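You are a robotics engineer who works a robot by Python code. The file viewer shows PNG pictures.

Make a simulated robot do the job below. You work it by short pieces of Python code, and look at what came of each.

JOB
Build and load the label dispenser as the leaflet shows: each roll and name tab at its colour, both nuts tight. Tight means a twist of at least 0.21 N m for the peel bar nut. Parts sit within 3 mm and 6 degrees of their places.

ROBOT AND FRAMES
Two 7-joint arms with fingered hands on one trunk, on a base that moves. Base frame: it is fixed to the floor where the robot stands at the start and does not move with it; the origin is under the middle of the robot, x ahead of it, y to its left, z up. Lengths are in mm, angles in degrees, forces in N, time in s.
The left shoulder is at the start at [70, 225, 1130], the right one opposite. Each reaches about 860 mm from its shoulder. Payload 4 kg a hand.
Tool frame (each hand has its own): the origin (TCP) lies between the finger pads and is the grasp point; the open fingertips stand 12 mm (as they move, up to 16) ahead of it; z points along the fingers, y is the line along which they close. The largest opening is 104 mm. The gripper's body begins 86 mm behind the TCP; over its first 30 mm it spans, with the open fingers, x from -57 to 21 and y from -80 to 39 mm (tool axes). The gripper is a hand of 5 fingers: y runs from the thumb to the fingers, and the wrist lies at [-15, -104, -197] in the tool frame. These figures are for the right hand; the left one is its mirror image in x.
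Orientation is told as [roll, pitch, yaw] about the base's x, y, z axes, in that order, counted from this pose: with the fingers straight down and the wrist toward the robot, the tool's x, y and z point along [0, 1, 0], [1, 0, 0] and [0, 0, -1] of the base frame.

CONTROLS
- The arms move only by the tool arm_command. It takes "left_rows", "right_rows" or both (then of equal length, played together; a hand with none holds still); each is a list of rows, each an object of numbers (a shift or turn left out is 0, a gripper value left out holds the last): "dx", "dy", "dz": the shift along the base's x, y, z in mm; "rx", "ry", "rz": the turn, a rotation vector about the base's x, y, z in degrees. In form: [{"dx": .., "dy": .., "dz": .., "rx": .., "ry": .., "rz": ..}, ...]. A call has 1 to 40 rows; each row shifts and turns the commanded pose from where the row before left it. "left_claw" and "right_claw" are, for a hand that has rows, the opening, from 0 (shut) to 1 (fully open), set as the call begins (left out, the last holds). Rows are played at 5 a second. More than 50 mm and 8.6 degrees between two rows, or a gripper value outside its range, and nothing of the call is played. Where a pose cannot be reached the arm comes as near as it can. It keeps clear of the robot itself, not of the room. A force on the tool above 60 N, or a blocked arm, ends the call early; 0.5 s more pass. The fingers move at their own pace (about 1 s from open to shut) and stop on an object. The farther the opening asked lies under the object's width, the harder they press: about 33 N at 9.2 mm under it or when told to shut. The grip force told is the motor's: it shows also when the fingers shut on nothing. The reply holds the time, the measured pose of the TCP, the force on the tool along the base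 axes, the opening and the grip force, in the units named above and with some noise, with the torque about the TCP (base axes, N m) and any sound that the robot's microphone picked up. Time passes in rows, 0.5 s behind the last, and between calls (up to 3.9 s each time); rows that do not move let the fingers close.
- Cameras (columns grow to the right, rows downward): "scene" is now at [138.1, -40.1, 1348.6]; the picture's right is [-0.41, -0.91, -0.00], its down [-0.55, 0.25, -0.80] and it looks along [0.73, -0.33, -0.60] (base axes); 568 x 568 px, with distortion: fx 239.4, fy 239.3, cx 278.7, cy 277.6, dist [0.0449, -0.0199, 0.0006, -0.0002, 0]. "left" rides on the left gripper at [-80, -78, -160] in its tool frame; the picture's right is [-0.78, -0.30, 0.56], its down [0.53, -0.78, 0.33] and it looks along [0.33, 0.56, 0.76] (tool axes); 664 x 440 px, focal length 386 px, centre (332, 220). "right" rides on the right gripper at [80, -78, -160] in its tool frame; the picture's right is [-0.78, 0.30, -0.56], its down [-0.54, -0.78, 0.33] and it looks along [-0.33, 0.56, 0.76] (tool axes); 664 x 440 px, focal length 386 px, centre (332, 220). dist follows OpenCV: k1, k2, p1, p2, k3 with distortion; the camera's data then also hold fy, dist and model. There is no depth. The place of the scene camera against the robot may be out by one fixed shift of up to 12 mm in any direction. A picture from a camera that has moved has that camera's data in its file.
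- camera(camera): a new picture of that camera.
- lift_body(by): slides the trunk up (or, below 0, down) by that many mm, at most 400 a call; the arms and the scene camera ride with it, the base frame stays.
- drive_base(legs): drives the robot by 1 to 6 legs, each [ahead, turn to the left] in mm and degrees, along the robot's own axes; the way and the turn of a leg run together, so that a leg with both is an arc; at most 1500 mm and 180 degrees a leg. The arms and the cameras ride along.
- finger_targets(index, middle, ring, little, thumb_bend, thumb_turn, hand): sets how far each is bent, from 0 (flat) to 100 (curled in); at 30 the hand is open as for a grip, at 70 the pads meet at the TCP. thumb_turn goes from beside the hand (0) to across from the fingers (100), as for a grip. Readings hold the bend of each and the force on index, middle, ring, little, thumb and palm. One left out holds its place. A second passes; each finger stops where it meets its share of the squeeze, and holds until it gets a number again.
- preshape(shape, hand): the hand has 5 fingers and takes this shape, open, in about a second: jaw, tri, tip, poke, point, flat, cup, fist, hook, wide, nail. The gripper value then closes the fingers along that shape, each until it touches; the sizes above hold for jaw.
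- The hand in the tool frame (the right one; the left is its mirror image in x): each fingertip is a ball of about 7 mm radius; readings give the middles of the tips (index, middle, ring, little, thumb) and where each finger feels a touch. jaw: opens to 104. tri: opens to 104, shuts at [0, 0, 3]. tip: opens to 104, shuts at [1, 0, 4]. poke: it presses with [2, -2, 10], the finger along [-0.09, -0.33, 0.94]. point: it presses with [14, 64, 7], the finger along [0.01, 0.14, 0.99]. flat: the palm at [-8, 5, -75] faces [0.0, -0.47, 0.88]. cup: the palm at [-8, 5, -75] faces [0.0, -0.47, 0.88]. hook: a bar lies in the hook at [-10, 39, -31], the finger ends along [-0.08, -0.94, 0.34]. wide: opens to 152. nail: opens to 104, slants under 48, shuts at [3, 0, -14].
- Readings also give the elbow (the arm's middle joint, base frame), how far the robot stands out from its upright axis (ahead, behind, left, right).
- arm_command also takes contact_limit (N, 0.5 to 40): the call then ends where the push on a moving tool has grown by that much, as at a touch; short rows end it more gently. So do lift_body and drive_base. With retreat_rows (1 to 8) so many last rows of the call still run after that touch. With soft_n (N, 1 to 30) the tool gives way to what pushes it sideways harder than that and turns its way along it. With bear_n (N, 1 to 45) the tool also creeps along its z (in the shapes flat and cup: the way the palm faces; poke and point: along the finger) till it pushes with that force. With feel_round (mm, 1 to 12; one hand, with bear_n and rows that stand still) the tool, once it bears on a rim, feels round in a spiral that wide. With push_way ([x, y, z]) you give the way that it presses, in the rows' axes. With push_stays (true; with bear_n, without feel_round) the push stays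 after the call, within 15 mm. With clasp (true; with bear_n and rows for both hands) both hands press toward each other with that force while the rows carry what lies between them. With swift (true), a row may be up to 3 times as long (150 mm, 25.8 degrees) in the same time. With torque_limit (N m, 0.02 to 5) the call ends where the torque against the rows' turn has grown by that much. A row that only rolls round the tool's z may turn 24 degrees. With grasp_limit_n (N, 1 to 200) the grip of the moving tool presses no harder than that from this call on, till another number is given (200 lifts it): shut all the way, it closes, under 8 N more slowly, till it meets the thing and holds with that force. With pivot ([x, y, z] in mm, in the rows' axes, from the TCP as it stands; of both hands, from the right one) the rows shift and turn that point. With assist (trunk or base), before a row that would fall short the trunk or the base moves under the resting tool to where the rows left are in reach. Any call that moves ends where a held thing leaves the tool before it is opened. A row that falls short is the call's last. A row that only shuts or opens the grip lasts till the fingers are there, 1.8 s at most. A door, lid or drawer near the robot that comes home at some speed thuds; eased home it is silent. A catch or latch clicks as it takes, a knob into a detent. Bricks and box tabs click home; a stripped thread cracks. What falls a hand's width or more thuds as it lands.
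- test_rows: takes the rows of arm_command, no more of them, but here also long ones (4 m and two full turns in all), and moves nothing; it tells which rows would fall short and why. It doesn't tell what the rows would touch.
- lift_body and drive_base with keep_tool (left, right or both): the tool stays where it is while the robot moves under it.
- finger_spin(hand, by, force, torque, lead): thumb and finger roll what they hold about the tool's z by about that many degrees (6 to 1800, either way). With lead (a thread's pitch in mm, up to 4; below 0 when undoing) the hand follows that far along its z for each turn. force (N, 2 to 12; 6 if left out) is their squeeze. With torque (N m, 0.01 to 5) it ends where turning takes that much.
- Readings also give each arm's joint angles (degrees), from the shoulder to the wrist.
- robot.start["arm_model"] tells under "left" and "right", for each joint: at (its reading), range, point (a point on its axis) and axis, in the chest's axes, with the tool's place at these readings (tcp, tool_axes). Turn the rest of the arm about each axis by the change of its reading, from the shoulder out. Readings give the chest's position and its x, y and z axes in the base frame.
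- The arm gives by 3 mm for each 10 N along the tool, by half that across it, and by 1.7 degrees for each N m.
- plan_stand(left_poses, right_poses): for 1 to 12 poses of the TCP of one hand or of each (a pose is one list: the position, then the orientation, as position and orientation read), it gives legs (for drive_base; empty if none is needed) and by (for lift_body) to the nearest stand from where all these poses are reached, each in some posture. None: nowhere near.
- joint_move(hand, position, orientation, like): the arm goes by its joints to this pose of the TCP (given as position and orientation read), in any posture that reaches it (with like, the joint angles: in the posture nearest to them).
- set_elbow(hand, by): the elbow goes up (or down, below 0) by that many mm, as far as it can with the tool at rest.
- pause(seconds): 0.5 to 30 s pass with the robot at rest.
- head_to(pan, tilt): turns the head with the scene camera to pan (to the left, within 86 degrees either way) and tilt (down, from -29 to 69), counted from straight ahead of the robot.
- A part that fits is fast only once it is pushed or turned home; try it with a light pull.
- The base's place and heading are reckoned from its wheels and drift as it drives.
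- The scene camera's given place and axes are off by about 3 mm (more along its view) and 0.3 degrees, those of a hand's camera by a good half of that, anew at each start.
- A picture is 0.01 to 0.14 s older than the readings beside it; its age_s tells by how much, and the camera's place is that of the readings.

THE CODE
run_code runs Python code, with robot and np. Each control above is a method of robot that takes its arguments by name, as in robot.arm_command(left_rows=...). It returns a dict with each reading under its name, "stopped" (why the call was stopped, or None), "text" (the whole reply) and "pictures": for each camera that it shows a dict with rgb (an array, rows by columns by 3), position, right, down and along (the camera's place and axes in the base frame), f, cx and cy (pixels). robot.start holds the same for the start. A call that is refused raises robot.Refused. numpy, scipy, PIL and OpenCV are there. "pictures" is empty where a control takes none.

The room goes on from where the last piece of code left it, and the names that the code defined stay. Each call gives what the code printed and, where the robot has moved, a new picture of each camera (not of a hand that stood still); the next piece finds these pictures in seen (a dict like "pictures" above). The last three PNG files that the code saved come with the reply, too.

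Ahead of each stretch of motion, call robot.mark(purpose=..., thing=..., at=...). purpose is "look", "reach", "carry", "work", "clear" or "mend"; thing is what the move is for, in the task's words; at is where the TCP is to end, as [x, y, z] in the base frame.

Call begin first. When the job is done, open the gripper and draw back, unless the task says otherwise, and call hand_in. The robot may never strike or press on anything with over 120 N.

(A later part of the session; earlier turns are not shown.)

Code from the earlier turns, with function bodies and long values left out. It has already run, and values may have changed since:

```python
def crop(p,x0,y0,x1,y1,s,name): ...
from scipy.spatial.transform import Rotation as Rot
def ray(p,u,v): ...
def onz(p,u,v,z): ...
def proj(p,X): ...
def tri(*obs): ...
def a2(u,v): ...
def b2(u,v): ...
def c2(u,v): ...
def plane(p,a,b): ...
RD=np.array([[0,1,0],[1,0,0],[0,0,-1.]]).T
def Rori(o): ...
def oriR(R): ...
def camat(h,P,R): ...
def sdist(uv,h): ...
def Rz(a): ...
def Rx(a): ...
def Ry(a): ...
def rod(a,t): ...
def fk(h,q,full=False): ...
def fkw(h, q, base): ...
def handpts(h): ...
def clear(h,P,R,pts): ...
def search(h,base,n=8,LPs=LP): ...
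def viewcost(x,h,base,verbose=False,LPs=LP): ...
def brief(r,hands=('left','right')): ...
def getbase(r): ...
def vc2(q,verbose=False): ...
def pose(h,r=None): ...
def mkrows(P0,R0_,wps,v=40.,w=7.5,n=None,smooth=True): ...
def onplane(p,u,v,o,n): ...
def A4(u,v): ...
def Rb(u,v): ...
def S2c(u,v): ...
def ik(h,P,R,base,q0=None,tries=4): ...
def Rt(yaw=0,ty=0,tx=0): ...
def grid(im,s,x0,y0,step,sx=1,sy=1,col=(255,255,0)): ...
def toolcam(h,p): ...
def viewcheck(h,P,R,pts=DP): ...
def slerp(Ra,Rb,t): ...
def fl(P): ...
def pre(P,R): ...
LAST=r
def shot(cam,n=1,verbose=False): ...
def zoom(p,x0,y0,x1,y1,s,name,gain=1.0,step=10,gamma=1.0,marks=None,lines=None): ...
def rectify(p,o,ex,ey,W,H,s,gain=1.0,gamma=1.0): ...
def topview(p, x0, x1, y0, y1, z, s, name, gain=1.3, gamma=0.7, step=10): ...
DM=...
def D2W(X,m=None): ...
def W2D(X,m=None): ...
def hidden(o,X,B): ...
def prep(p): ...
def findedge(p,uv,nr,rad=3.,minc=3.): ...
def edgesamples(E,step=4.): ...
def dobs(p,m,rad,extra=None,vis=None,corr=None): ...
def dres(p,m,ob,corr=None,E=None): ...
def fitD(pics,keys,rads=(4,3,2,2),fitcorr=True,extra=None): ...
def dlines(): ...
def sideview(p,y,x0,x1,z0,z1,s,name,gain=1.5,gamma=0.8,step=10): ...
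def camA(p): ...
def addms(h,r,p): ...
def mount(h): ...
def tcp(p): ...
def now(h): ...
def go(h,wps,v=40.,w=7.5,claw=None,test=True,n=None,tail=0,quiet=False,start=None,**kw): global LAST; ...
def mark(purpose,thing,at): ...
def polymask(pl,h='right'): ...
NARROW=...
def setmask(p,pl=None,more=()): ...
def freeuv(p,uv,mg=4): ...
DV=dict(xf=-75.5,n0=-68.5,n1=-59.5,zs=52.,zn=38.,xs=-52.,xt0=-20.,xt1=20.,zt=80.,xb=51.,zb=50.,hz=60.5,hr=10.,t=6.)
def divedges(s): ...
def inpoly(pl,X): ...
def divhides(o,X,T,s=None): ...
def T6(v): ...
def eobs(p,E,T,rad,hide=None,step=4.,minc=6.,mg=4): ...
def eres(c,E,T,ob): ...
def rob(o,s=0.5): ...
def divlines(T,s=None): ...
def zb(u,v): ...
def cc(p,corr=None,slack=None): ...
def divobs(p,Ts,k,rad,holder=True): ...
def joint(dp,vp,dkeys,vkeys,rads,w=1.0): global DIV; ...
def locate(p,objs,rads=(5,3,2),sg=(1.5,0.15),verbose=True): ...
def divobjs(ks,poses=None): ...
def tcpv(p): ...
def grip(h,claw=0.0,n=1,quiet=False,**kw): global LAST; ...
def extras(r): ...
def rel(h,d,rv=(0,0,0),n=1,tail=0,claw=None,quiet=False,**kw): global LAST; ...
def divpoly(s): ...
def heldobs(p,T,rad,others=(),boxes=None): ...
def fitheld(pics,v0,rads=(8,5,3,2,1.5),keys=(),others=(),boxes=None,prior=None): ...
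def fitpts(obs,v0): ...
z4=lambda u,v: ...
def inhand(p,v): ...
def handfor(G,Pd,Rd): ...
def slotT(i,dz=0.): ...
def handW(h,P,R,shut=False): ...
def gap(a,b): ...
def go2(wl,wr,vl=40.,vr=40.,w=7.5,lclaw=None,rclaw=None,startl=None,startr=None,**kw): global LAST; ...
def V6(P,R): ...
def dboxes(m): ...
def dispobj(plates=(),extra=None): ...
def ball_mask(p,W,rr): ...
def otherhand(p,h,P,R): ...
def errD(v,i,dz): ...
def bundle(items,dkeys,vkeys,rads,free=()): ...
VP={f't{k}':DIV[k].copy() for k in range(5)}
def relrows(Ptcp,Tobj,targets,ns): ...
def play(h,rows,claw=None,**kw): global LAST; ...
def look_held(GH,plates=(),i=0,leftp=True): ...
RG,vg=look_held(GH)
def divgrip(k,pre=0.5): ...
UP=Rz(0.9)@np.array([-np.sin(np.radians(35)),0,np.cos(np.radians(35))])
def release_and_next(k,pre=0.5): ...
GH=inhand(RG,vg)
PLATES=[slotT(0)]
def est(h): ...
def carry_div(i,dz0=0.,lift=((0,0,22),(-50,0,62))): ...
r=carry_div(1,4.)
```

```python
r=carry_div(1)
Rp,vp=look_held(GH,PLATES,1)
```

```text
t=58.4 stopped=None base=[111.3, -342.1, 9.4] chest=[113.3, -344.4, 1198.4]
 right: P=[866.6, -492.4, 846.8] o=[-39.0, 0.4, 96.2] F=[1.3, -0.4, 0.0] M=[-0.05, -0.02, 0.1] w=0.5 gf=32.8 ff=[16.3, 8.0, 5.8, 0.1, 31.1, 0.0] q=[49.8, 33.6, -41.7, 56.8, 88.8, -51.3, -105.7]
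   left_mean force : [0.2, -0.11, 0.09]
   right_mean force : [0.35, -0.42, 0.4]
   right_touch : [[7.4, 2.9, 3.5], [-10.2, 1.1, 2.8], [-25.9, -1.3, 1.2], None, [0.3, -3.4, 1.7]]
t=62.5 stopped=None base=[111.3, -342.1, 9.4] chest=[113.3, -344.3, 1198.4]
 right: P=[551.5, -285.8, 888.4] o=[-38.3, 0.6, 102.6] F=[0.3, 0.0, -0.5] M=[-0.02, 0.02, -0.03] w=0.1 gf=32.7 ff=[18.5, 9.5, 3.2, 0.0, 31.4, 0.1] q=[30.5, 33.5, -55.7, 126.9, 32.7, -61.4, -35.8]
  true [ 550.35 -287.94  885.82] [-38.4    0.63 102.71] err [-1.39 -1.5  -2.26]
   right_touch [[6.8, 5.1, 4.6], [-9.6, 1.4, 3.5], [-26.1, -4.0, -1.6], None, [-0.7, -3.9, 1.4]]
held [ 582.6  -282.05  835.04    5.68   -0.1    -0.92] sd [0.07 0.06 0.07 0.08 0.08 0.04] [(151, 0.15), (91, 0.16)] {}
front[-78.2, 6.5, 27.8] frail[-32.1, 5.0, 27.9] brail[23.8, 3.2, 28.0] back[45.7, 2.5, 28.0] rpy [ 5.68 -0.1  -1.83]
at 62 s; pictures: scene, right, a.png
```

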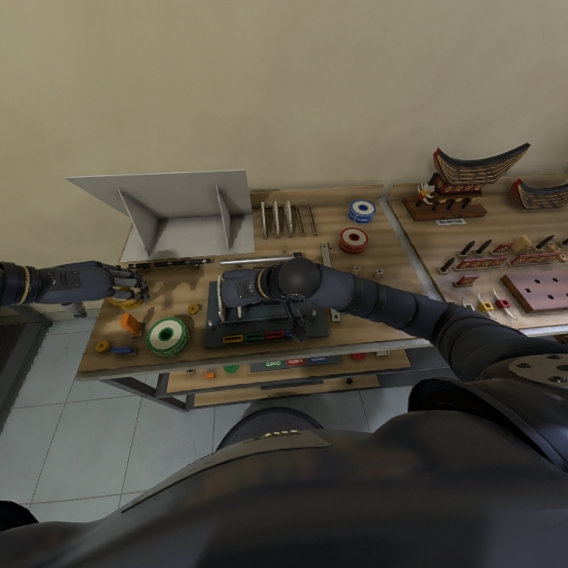

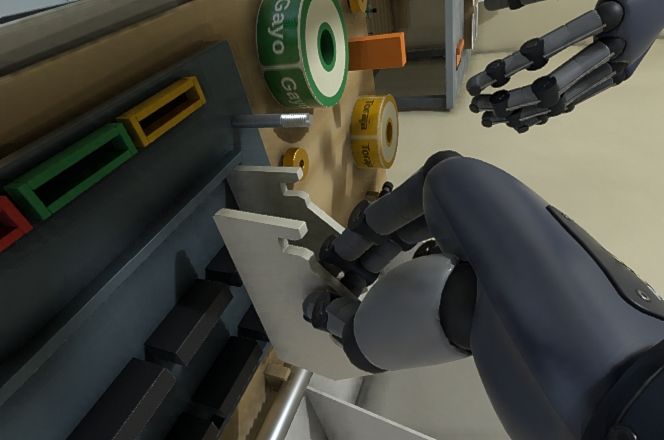

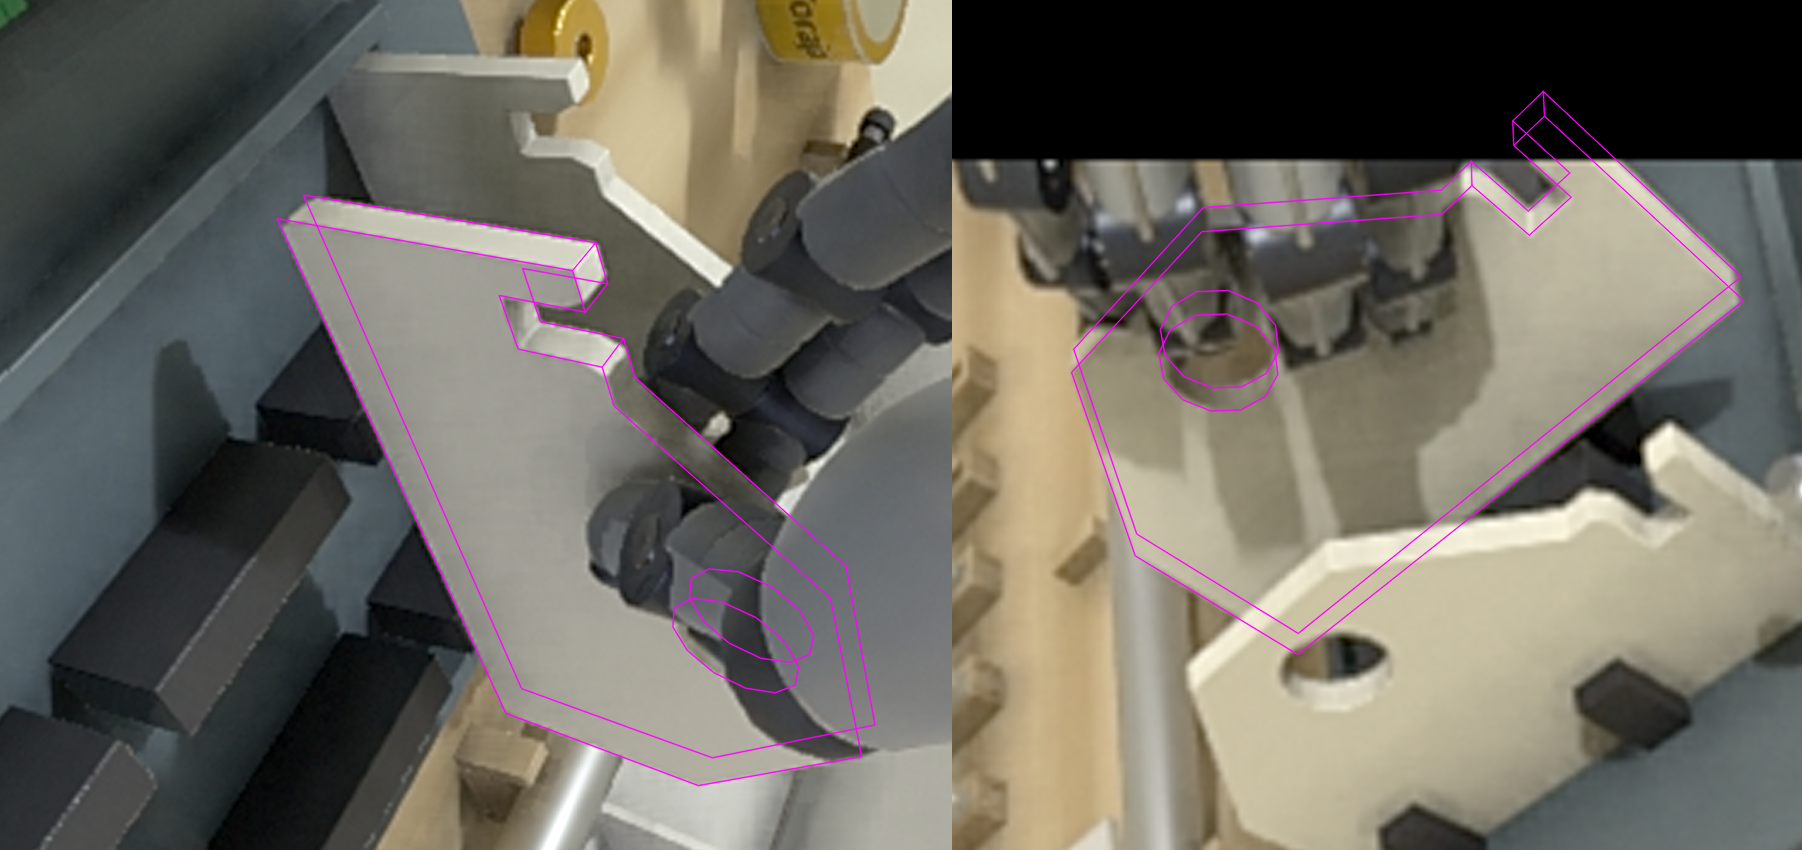

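```python
GH2=inhand(Rp,vp)
rows=relrows(tcpv(Rp)[0],T6(vp),[slotT(1,DM['rh']+2.5)],[3])+[{'dx':0.0}]
r=play('right',rows)
Rp,vp=look_held(GH2,PLATES,1)
```

```text
t=63.7 stopped=None base=[111.3, -342.1, 9.4] chest=[113.2, -344.3, 1198.4]
 right: P=[554.2, -285.1, 885.8] o=[-36.8, 6.0, 104.3] F=[0.8, -1.0, -0.4] M=[-0.01, -0.01, -0.01] w=0.1 gf=32.7 ff=[19.1, 8.7, 3.5, 0.0, 31.2, 0.0] q=[34.4, 31.4, -57.8, 124.9, 34.7, -67.0, -37.6]
   right_touch : [[6.5, 5.0, 3.3], [-10.1, 0.8, 4.8], [-26.1, -3.4, -2.0], None, [-0.1, -2.8, 1.7]]
held [ 585.8  -285.73  831.2    -0.7     0.73    1.51] sd [0.07 0.05 0.07 0.08 0.08 0.04] [(151, 0.13), (91, 0.19)] {}
front[-75.1, -0.4, 25.0] frail[-29.0, 0.1, 24.4] brail[27.0, 0.6, 23.7] back[48.9, 0.9, 23.4] rpy [-0.7   0.73  0.59]
at 64 s; pictures: scene, right, a.png
```

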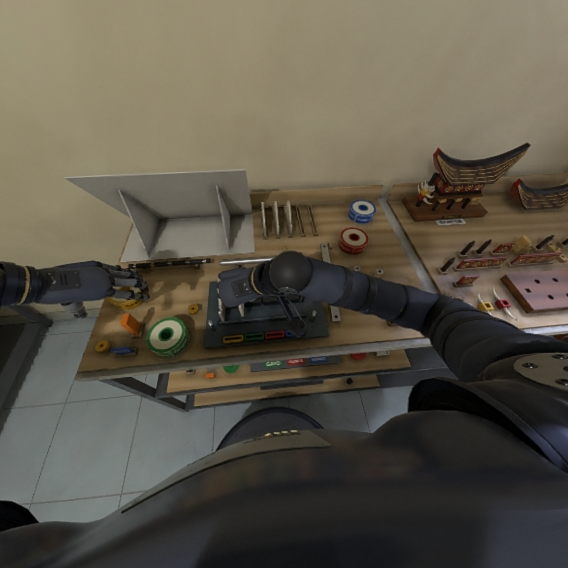

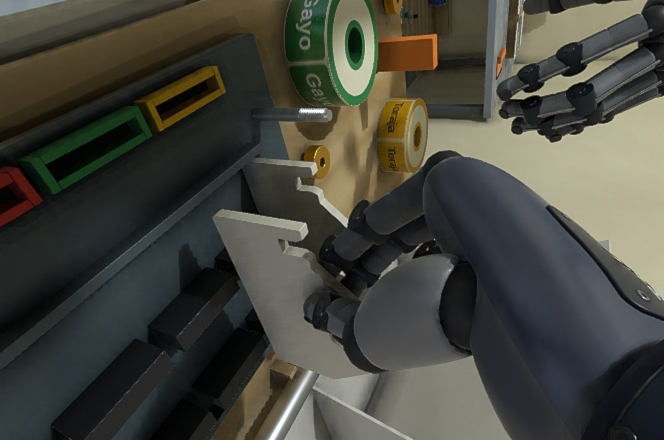

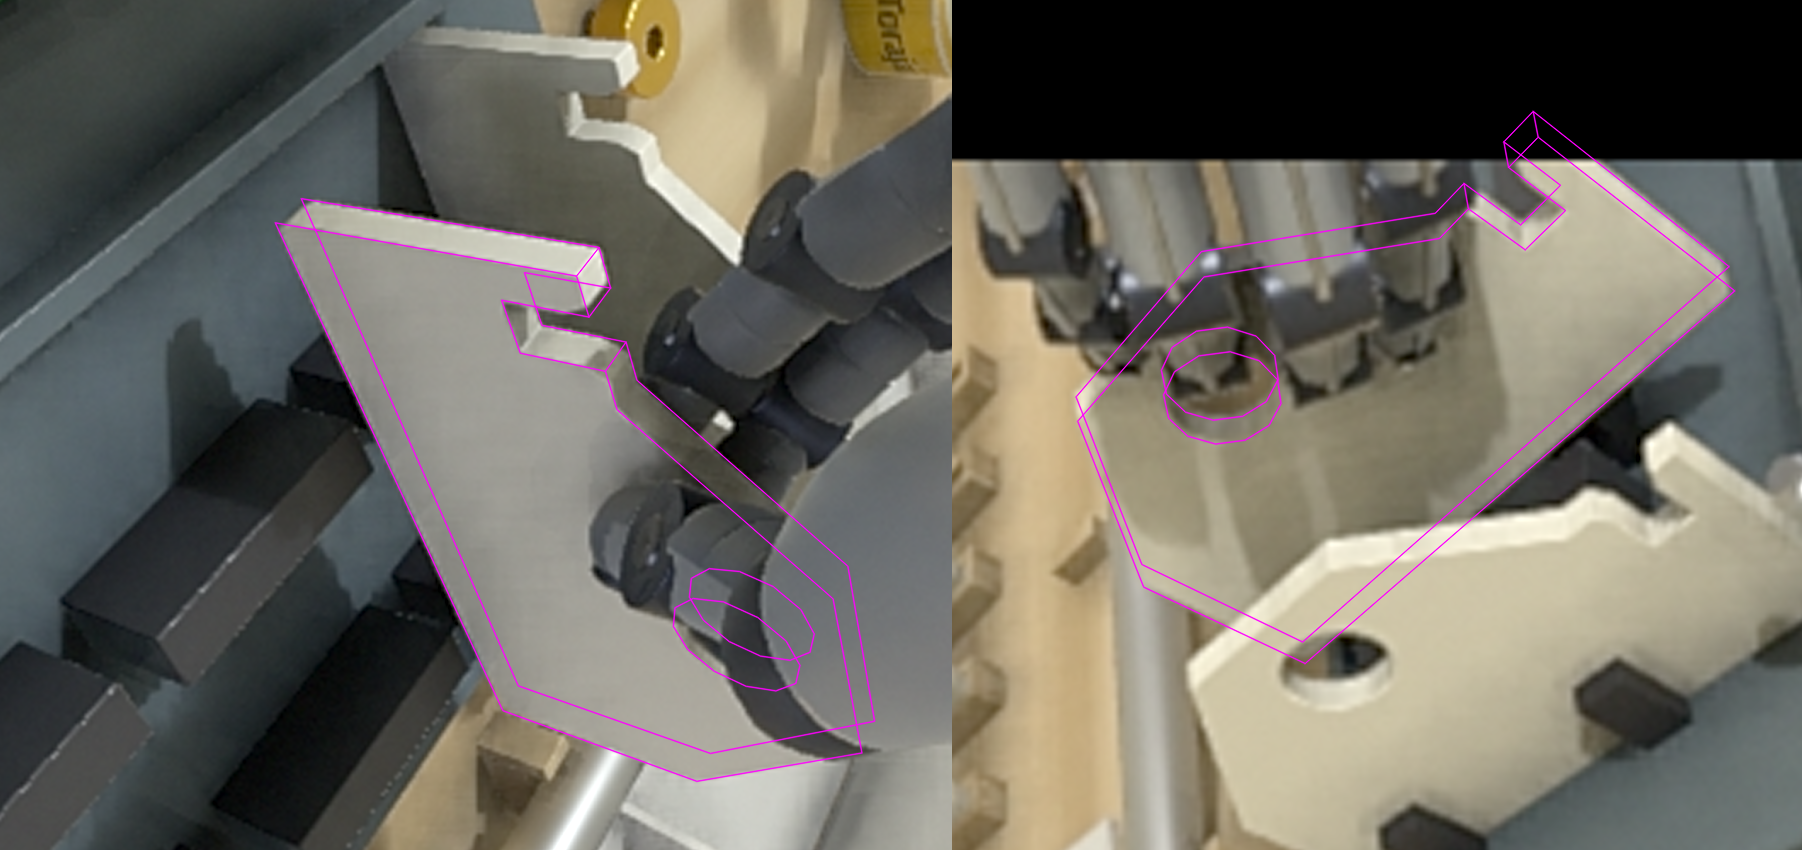

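```python
def insert_div(i,Rp,vp,GHx):
    mark('work','divider',handfor(GHx,*slotT(i))[0])
    z=W2D(vp[:3])[2]+DV['z0']
    rows=relrows(tcpv(Rp)[0],T6(vp),[slotT(i,max(min(z-1,DM['rh']+1.5),min(z,DM['rh']+0.3))),slotT(i,DM['rh']-3),slotT(i,-2.5)],[1,2,5])
    r=play('right',rows,contact_limit=6.5)
    return look_held(inhand(Rp,vp),PLATES,i)
Rp,vp=insert_div(1,Rp,vp,GH2)
```

```text
t=65.7 stopped=None base=[111.3, -342.1, 9.4] chest=[112.0, -344.3, 1199.1]
 right: P=[556.9, -284.4, 861.5] o=[-38.3, 5.5, 103.4] F=[0.5, 0.5, 4.7] M=[0.02, 0.03, -0.05] w=0.6 gf=33.0 ff=[20.0, 10.9, 3.7, 0.0, 34.7, 0.0] q=[31.1, 32.0, -58.9, 123.0, 30.3, -62.1, -37.9]
   right_touch : [[6.5, 3.8, 3.1], [-8.4, 0.8, 3.7], [-25.3, -2.6, -1.6], None, [-0.8, -4.8, 3.0]]
held [ 587.02 -286.    807.51   -0.48    0.25    1.52] sd [0.08 0.08 0.1  0.1  0.11 0.05] [(108, 0.15), (66, 0.25)] {}
front[-73.8, -0.7, 0.7] frail[-27.8, -0.2, 0.5] brail[28.2, 0.3, 0.3] back[50.1, 0.6, 0.2] rpy [-0.48  0.25  0.6 ]
at 66 s; pictures: scene, right, a.png
```

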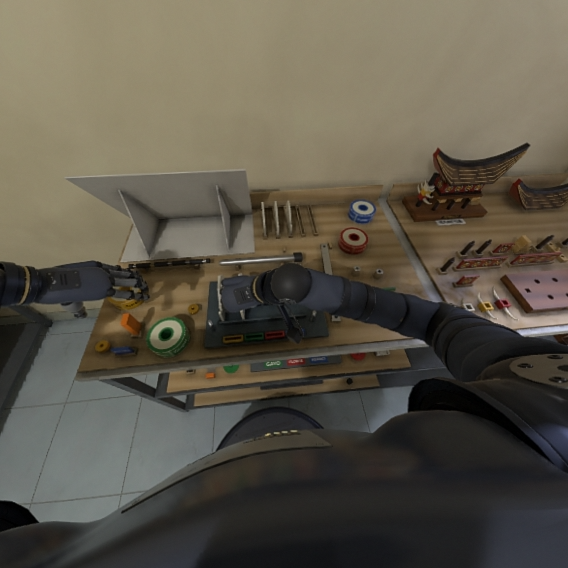

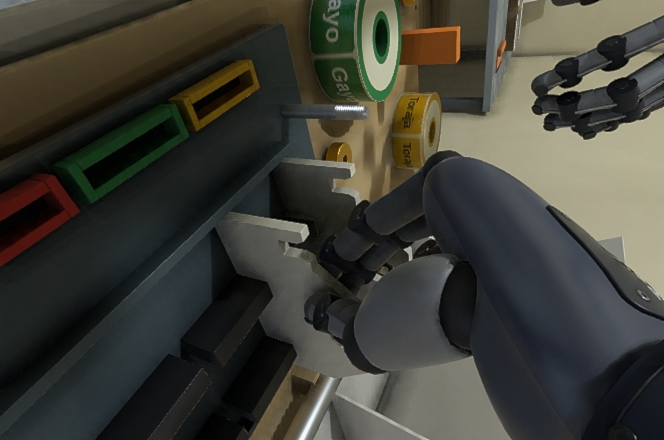

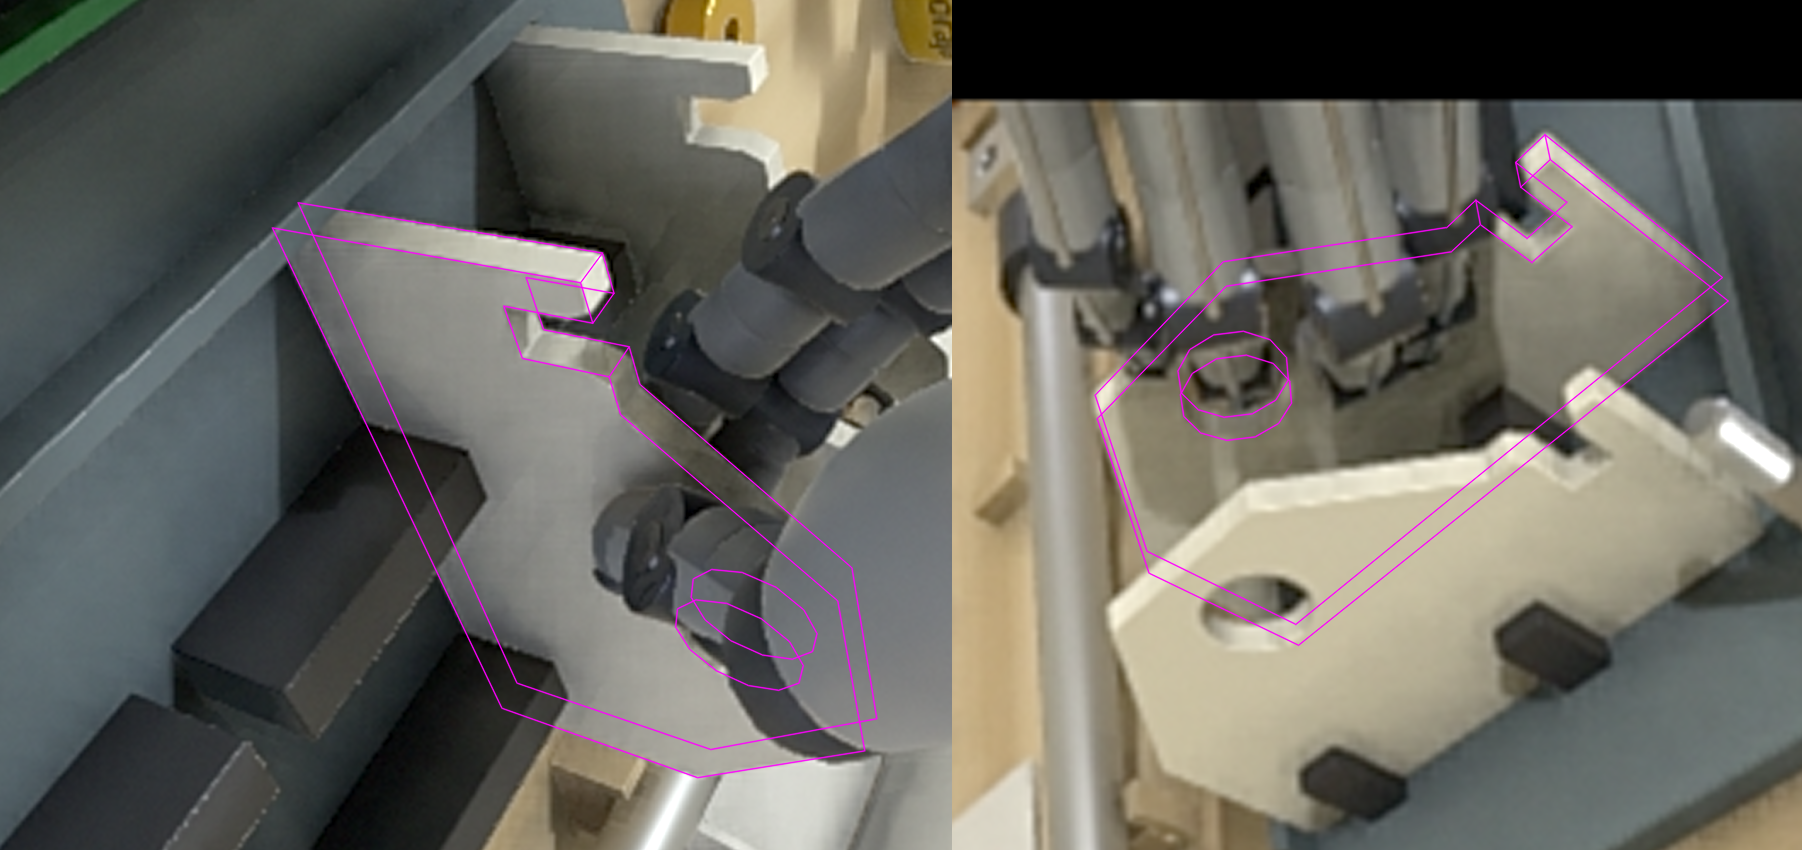

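```python
GHS=[GH,inhand(Rp,vp)]
def meanG(): return np.mean([g[0] for g in GHS],0),Rot.from_matrix(np.array([g[1] for g in GHS])).mean().as_matrix()
GH=meanG(); PLATES.append(slotT(1))
def release_and_next(k,pre=0.5,dG=(0,0,0),ty=None):
    P0,R0_=est('right'); P0=P0-[0,0,0.45*max(LAST['right_ft_force'][2],0)]; G,Rg=divgrip(k,pre); G=G+dG
    if ty is not None: Rg=ty@Rg
    mark('clear','divider',P0+UP*35)
    grip('right',0.17,quiet=True)
    mark('reach','divider',G)
    W1=P0+UP*32; W2=np.array([P0[0]+10,P0[1]-0.12*(P0[1]-G[1]),925.]); W3=G+UP*70+[-25,0,5]
    r=go('right',[(W1,R0_),(W2,R0_),(W3,Rg),(G+UP*32,Rg),(G,Rg)],v=[18,35,48,25,12],start=(P0,R0_))
    p=shot('right',2); setmask(p,NARROW); locate(p,divobjs(range(k+1))); print('TCP seen - wanted',tcpv(p)[0]-G); return r
r=release_and_next(2)
```

```text
t=71.5 stopped=None base=[111.3, -342.1, 9.4] chest=[114.3, -344.0, 1198.6]
 right: P=[864.3, -446.6, 849.0] o=[-38.6, 0.1, 97.0] F=[0.8, -0.1, 1.0] M=[0.02, 0.04, -0.03] w=18.6 gf=0.0 ff=[0.0, 0.0, 0.0, 0.0, 0.0, 0.0] q=[50.5, 29.8, -42.9, 57.8, 84.6, -50.2, -101.0]
  true [ 863.5  -448.7   848.31] [-38.76  -0.02  96.96] err [-1.15 -0.93  0.75]
right n 136 med 0.16 slack [-0.47 -0.73  0.6   0.   -0.04 -0.02]
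TCP seen - wanted [-1.4  -0.23 -0.08]
at 72 s; pictures: scene, right
```

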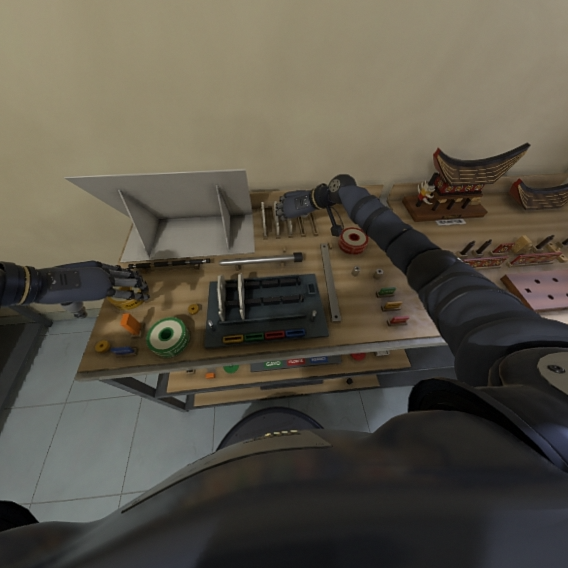

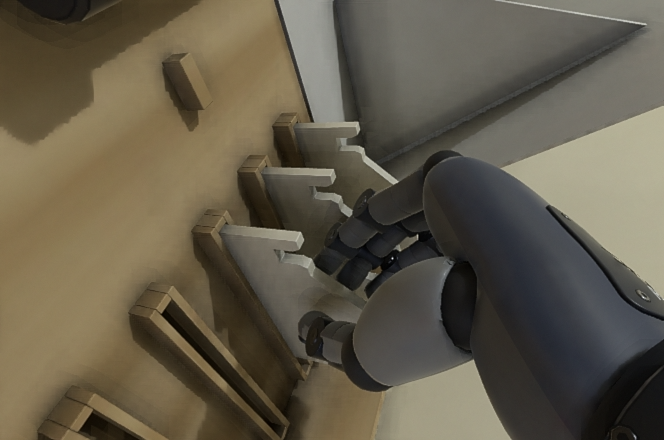

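```python
r=carry_div(2)
Rp,vp=look_held(GH,PLATES,2)
```

```text
t=72.6 stopped=None base=[111.3, -342.1, 9.4] chest=[114.4, -344.0, 1198.6]
 right: P=[864.1, -448.0, 847.3] o=[-38.6, 0.1, 97.0] F=[0.0, 0.2, -0.2] M=[0.02, 0.01, -0.01] w=1.8 gf=33.0 ff=[4.0, 1.9, 0.1, 0.0, 5.5, 0.1] q=[50.5, 29.9, -42.9, 57.7, 84.6, -50.2, -101.0]
   left_mean force : [0.15, 0.09, 0.03]
   right_mean force : [-0.23, 0.17, 0.14]
   right_touch : [[5.0, 1.3, 4.5], [-9.9, -0.1, 4.2], None, None, [-1.1, -5.3, 3.0]]
Traceback (most recent call last):
  File "code59", line 2, in <module>
    r=carry_div(2)
  File "code54", line 11, in carry_div
    if r['right_grip_force']<20 or r['right_finger forces'][4]<15: raise RuntimeError('no grip')
                                                                   ^^^^^^^^^^^^^^^^^^^^^^^^^^^^^
RuntimeError: no grip
at 73 s; pictures: scene, right
```

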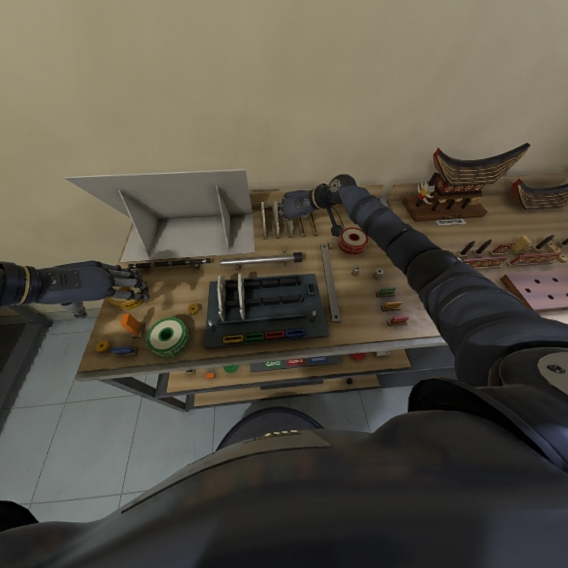

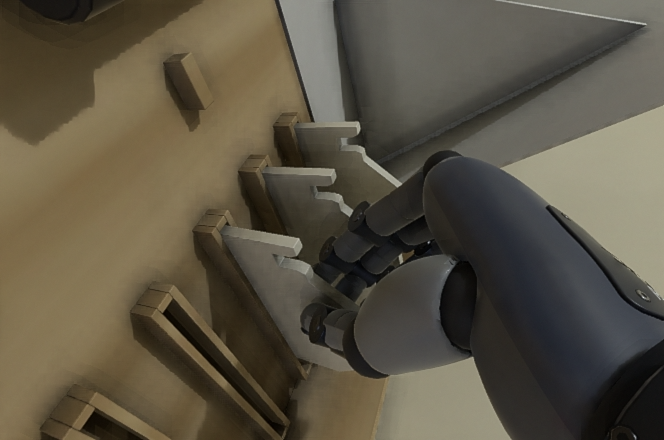

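```python
def shut(h,fmin=15,n=4,claw=0.0,**kw):
    for k in range(3):
        r=grip(h,claw,n=n if k==0 else 1,quiet=True,**kw)
        if r[h+'_finger forces'][4]>=fmin: break
    brief(r,[h]); print('  tips',r[h+'_fingertips']); extras(r)
    if r[h+'_finger forces'][4]<fmin: raise RuntimeError('no grip')
    return r
def carry_div(i,lift=((0,0,22),(-50,0,62)),n=4):
    mark('reach','divider',now('right')[0])
    shut('right',24,n)
    P0,R0_=est('right'); Ph,Rh=handfor(GH,*slotT(i,DM['rh']+6))
    mark('carry','divider',handfor(GH,*slotT(i))[0])
    mid=np.array([P0[0]-150,P0[1]+0.25*(Ph[1]-P0[1]),P0[2]+80])
    wps=[(P0+lift[0],R0_),(P0+lift[1],slerp(R0_,Rh,0.4)),(mid,Rh),(Ph+[0,0,30],Rh),(Ph,Rh)]
    return go('right',wps,v=[11,32,45,45,12],start=(P0,R0_),tail=1)
r=carry_div(2,n=1)
Rp,vp=look_held(GH,PLATES,2)
```

```text
t=73.2 stopped=None base=[111.3, -342.1, 9.4] chest=[114.5, -344.0, 1198.6]
 right: P=[864.3, -448.1, 847.4] o=[-38.6, 0.2, 97.1] F=[1.4, -1.1, 0.7] M=[-0.02, 0.01, 0.07] w=0.0 gf=33.1 ff=[19.2, 6.2, 5.9, 0.0, 31.4, 0.0] q=[50.6, 29.8, -42.9, 57.6, 84.8, -50.4, -101.3]
  tips [[4.8, 6.7, 5.0], [-11.1, 5.8, 3.3], [-28.6, 2.9, 0.1], [-42.9, 3.8, -12.1], [0.1, -7.9, 2.9]]
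   left_mean force : [-0.22, -0.03, -0.04]
   right_mean force : [0.2, -0.13, 0.38]
   right_touch : [[5.5, 3.5, 4.0], [-10.5, 1.4, 2.8], [-27.2, -1.5, 0.6], None, [1.0, -3.9, 2.7]]
t=76.9 stopped=None base=[111.3, -342.1, 9.4] chest=[114.6, -344.0, 1198.6]
 right: P=[554.1, -337.6, 888.8] o=[-38.9, 2.5, 102.2] F=[-0.5, -0.2, 0.5] M=[-0.01, -0.01, -0.05] w=0.0 gf=32.7 ff=[21.9, 5.8, 4.9, 0.0, 32.5, 0.1] q=[27.5, 42.4, -51.9, 131.0, 36.6, -58.9, -38.7]
  true [ 554.27 -339.36  888.56] [-39.06   2.61 102.13] err [ 0.35 -1.12  0.68]
   right_touch [[7.2, 4.1, 3.8], [-8.6, -0.7, 3.1], [-27.2, -3.4, 0.5], None, [-0.3, -3.9, 3.2]]
held [ 588.19 -338.29  834.88    1.64   -1.39   -0.35] sd [0.12 0.06 0.08 0.09 0.08 0.05] [(149, 0.13), (52, 0.17)] {}
front[-73.5, 1.5, 26.0] frail[-27.4, 0.5, 27.1] brail[28.5, -0.7, 28.4] back[50.4, -1.2, 29.0] rpy [ 1.64 -1.39 -1.27]
at 77 s; pictures: scene, right, a.png
```

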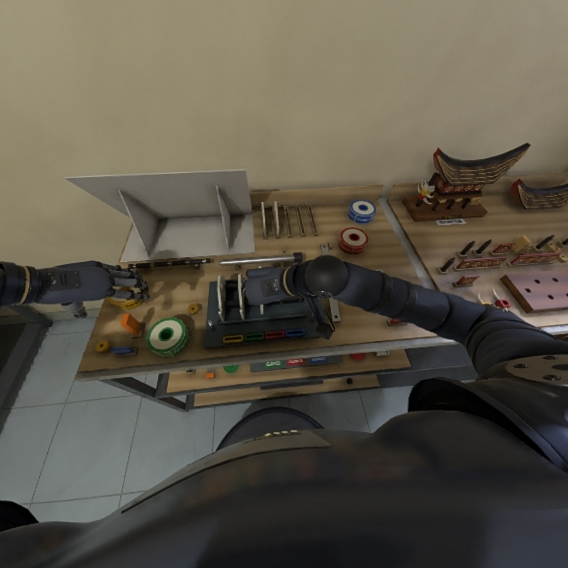

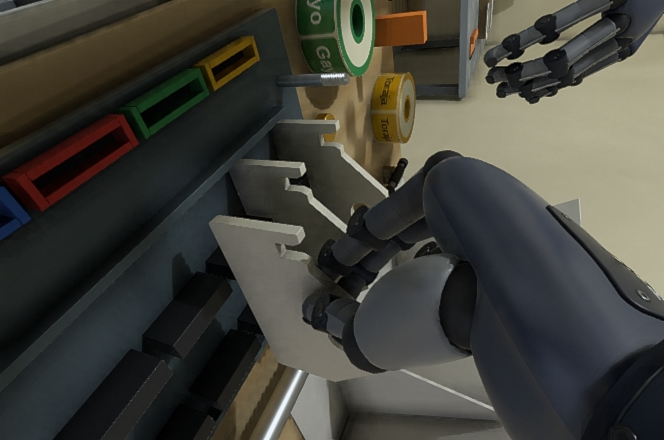

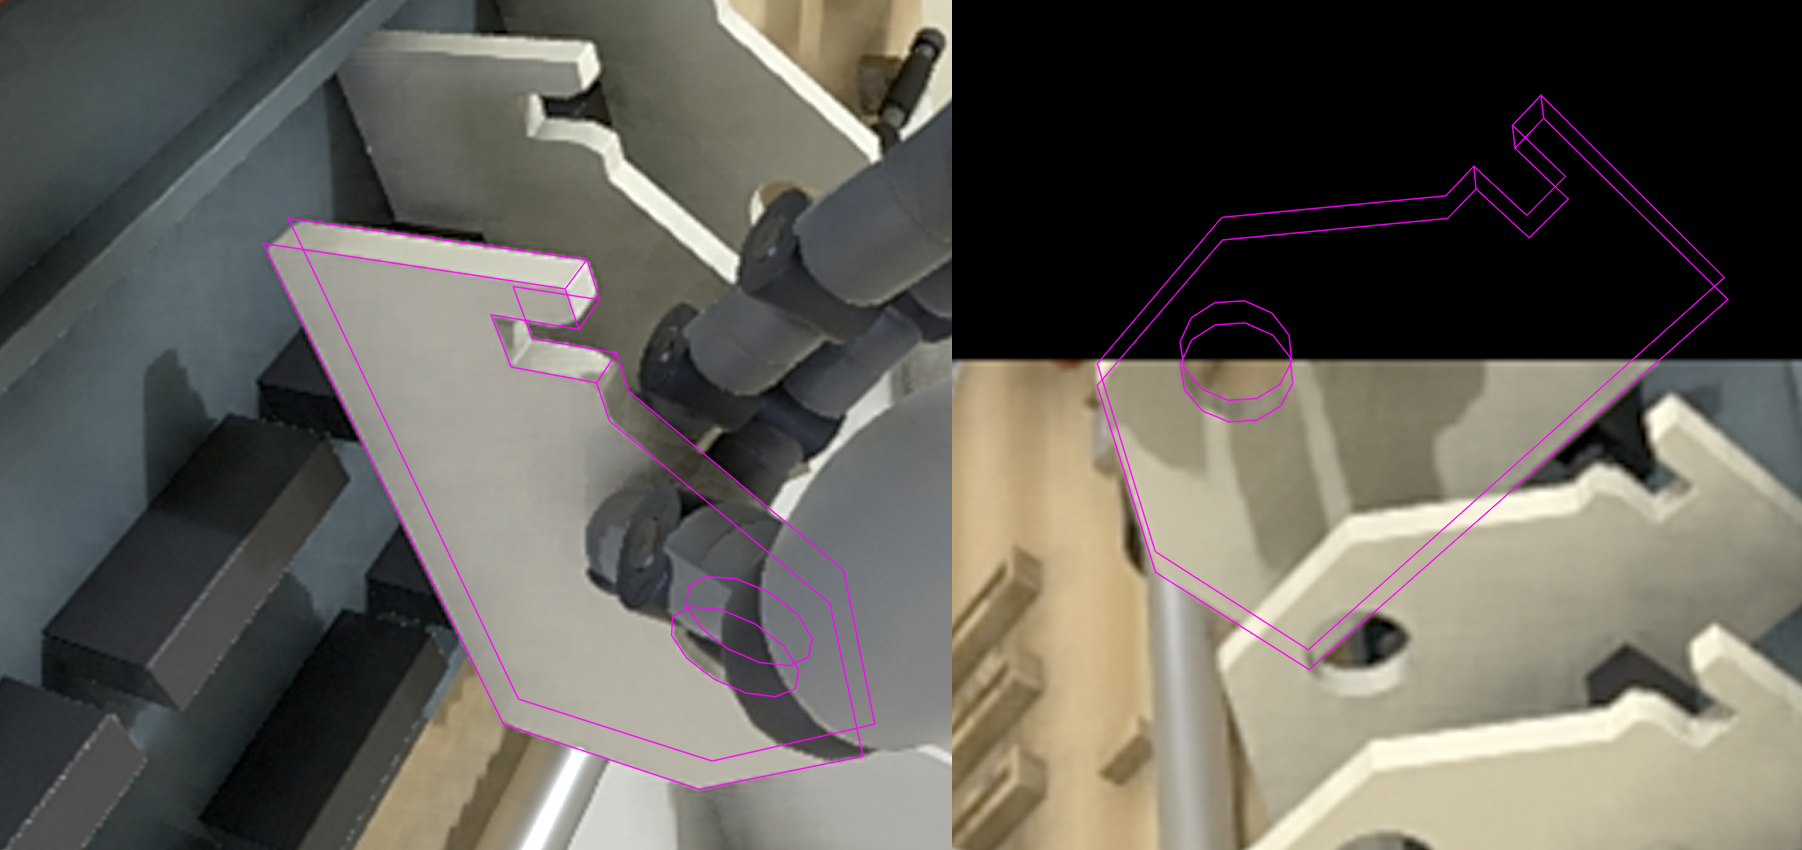

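```python
def insert_div(i,Rp,vp,leftp=True):
    GHx=inhand(Rp,vp)
    mark('work','divider',handfor(GHx,*slotT(i))[0])
    z=W2D(vp[:3])[2]+DV['z0']
    rows=relrows(tcpv(Rp)[0],T6(vp),[slotT(i,max(min(z-1,DM['rh']+2.5),min(z,DM['rh']+0.3))),slotT(i,DM['rh']-3),slotT(i,-2.5)],[2,2,5])
    r=play('right',rows,contact_limit=6.5)
    return look_held(GHx,PLATES,i,leftp)
Rp,vp=insert_div(2,Rp,vp)
```

```text
t=79.0 stopped=None base=[111.3, -342.1, 9.4] chest=[112.4, -344.6, 1198.7]
 right: P=[556.0, -335.9, 860.3] o=[-37.4, 3.8, 103.3] F=[-0.2, -1.5, 4.6] M=[0.01, 0.02, -0.05] w=0.0 gf=32.8 ff=[23.5, 5.5, 5.5, 0.0, 35.3, 0.0] q=[27.0, 41.7, -54.0, 127.2, 37.0, -56.9, -41.3]
   right_touch : [[6.4, 3.2, 3.8], [-10.5, 0.3, 2.1], [-26.8, -3.1, -0.5], None, [-1.2, -4.3, 3.2]]
held [ 587.81 -338.51  807.68   -1.48    0.18    1.47] sd [0.14 0.09 0.12 0.11 0.1  0.06] [(113, 0.13), (32, 0.2)] {}
front[-73.9, -1.0, 0.8] frail[-27.8, -0.6, 0.6] brail[28.2, -0.1, 0.5] back[50.0, 0.2, 0.4] rpy [-1.48  0.18  0.56]
at 79 s; pictures: scene, right, a.png
```

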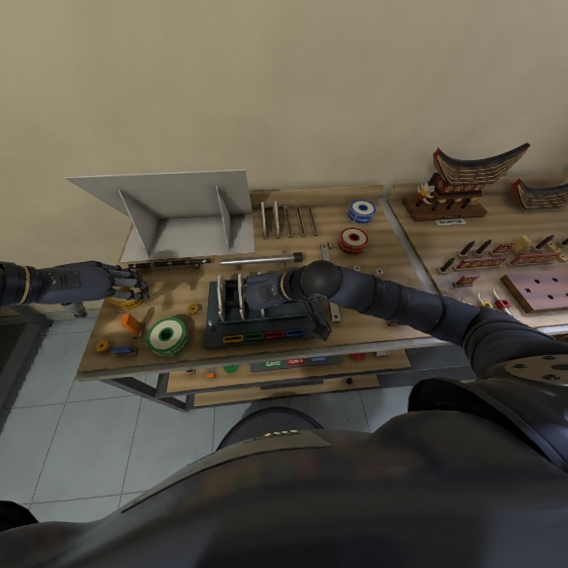

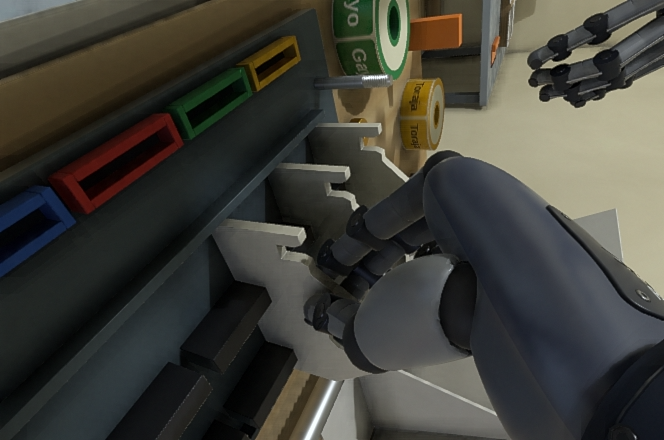

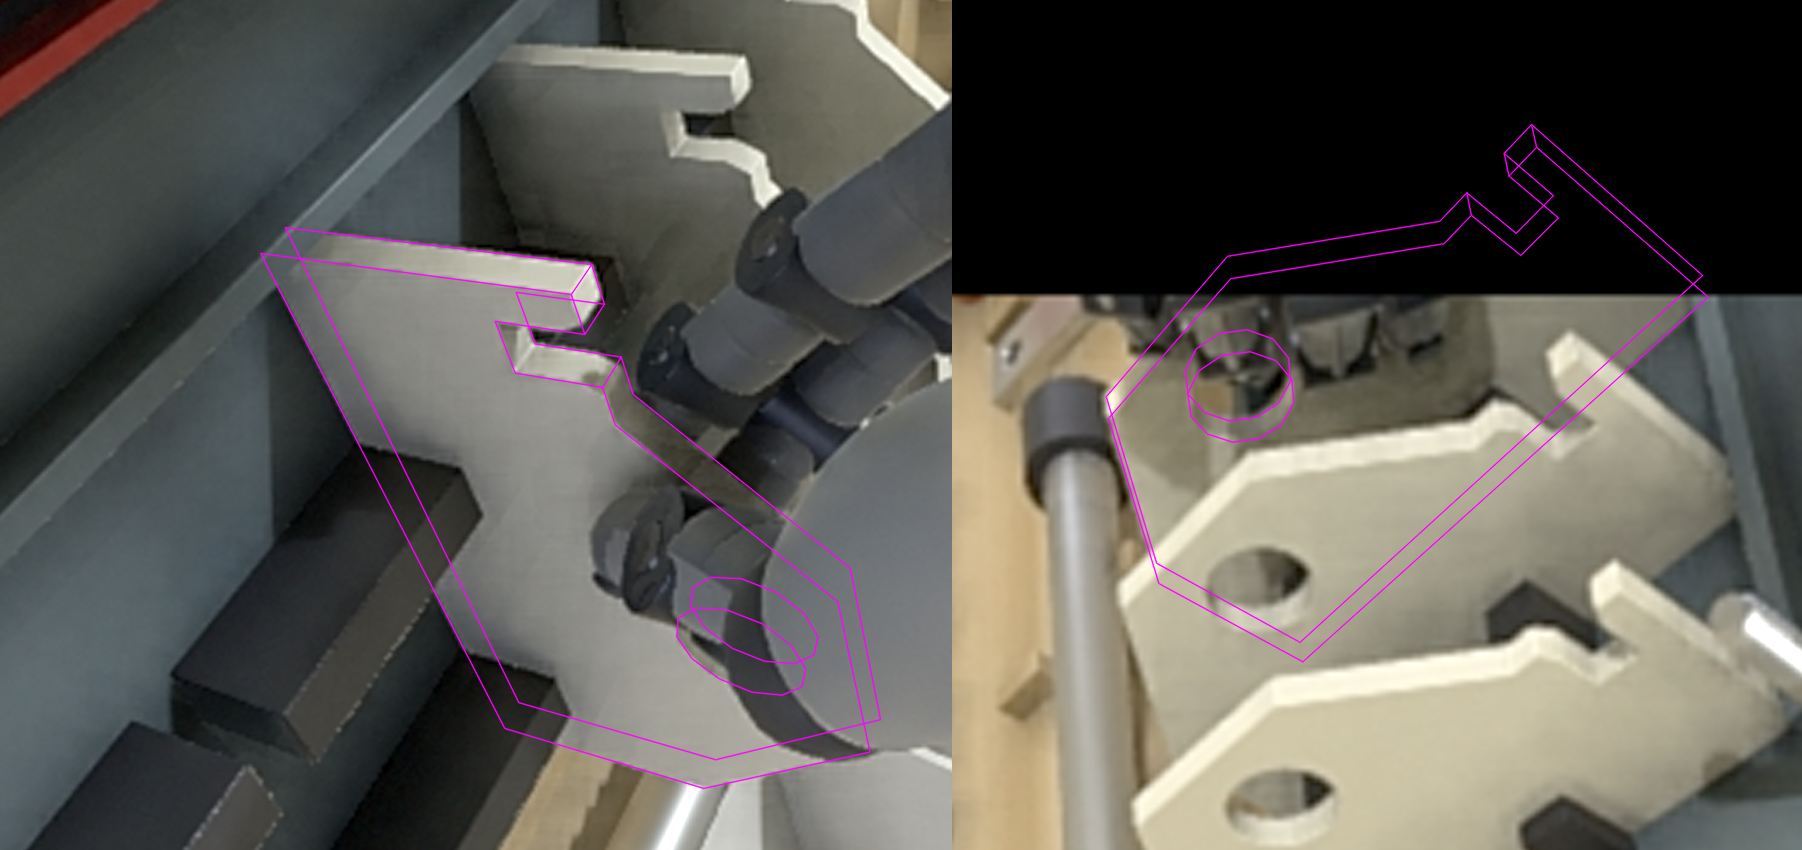

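```python
GHS.append(inhand(Rp,vp)); GH=meanG(); PLATES.append(slotT(2))
# compare the right-camera-only fit with the stereo one, for the slots that the left camera no longer sees
v_=fitheld([Rp],vp,rads=(2,1.5),others=PLATES[:2],boxes=dboxes(DM)[0]); errD(v_,2,0)
r=release_and_next(1)
if max(r['right_finger forces'])<0.6 and r['stopped'] is None:
    r=carry_div(3)
    Rp,vp=look_held(GH,PLATES,3,leftp=False)
```

```text
held [ 588.11 -338.3   807.35   -1.46    0.16    1.38] sd [0.34 0.18 0.24 0.12 0.13 0.1 ] [(113, 0.13)] {}
front[-73.6, -0.7, 0.4] frail[-27.5, -0.3, 0.3] brail[28.5, 0.1, 0.1] back[50.3, 0.3, 0.1] rpy [-1.46  0.16  0.46]
t=85.0 stopped=None base=[111.3, -342.1, 9.4] chest=[112.8, -344.5, 1198.5]
 right: P=[863.7, -403.4, 849.3] o=[-39.0, 0.2, 96.8] F=[0.5, 0.5, 0.1] M=[0.0, 0.01, -0.03] w=17.9 gf=0.0 ff=[0.0, 0.0, 0.0, 0.1, 0.0, 0.0] q=[51.5, 25.9, -44.9, 58.2, 79.8, -47.8, -95.6]
  true [ 862.34 -404.72  848.42] [-39.07   0.1   96.77] err [-1.49 -1.21  0.79]
right n 79 med 0.15 slack [ 0.02 -0.9   1.01 -0.   -0.01  0.01]
TCP seen - wanted [-1.45  0.05  0.33]
t=86.7 stopped=None base=[111.3, -342.1, 9.4] chest=[112.9, -344.5, 1198.5]
 right: P=[863.8, -403.8, 849.4] o=[-39.0, 0.3, 96.9] F=[0.5, -0.3, 0.1] M=[0.02, 0.0, 0.08] w=0.1 gf=33.1 ff=[18.2, 5.8, 6.5, 0.1, 31.1, 0.0] q=[51.5, 25.9, -44.9, 58.2, 79.9, -47.8, -95.8]
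  tips [[5.6, 7.6, 4.5], [-10.0, 5.3, 3.2], [-27.2, 3.1, 0.4], [-42.9, 1.6, -12.3], [0.1, -8.1, 2.8]]
   left_mean force : [0.01, -0.08, -0.07]
   right_mean force : [0.1, -0.11, 0.29]
   right_touch : [[6.5, 2.9, 3.7], [-9.7, 1.8, 3.4], [-26.7, -1.6, 0.8], None, [0.5, -3.7, 3.1]]
t=90.2 stopped=None base=[111.3, -342.1, 9.4] chest=[113.2, -345.4, 1199.6]
 right: P=[553.8, -388.1, 886.3] o=[-38.1, 2.3, 102.4] F=[-0.1, 0.5, -1.1] M=[0.0, 0.04, 0.0] w=0.1 gf=33.5 ff=[21.1, 4.6, 5.5, 0.0, 31.3, 0.1] q=[23.5, 53.0, -47.3, 132.9, 44.7, -51.7, -43.2]
  true [ 554.16 -389.14  884.29] [-38.15   2.23 102.48] err [-0.49  0.98 -3.81]
   right_touch [[7.6, 4.3, 4.8], [-10.2, 1.8, 4.4], [-25.9, -2.1, -0.4], None, [1.0, -3.8, 2.4]]
held [ 587.87 -388.23  831.68    1.43   -0.75   -0.37] sd [0.3  0.17 0.2  0.1  0.1  0.09] [(149, 0.15)] {}
front[-74.6, 3.8, 23.6] frail[-28.6, 2.7, 24.2] brail[27.4, 1.5, 24.9] back[49.3, 1.0, 25.2] rpy [ 1.43 -0.75 -1.29]
at 90 s; pictures: scene, right, a.png
```

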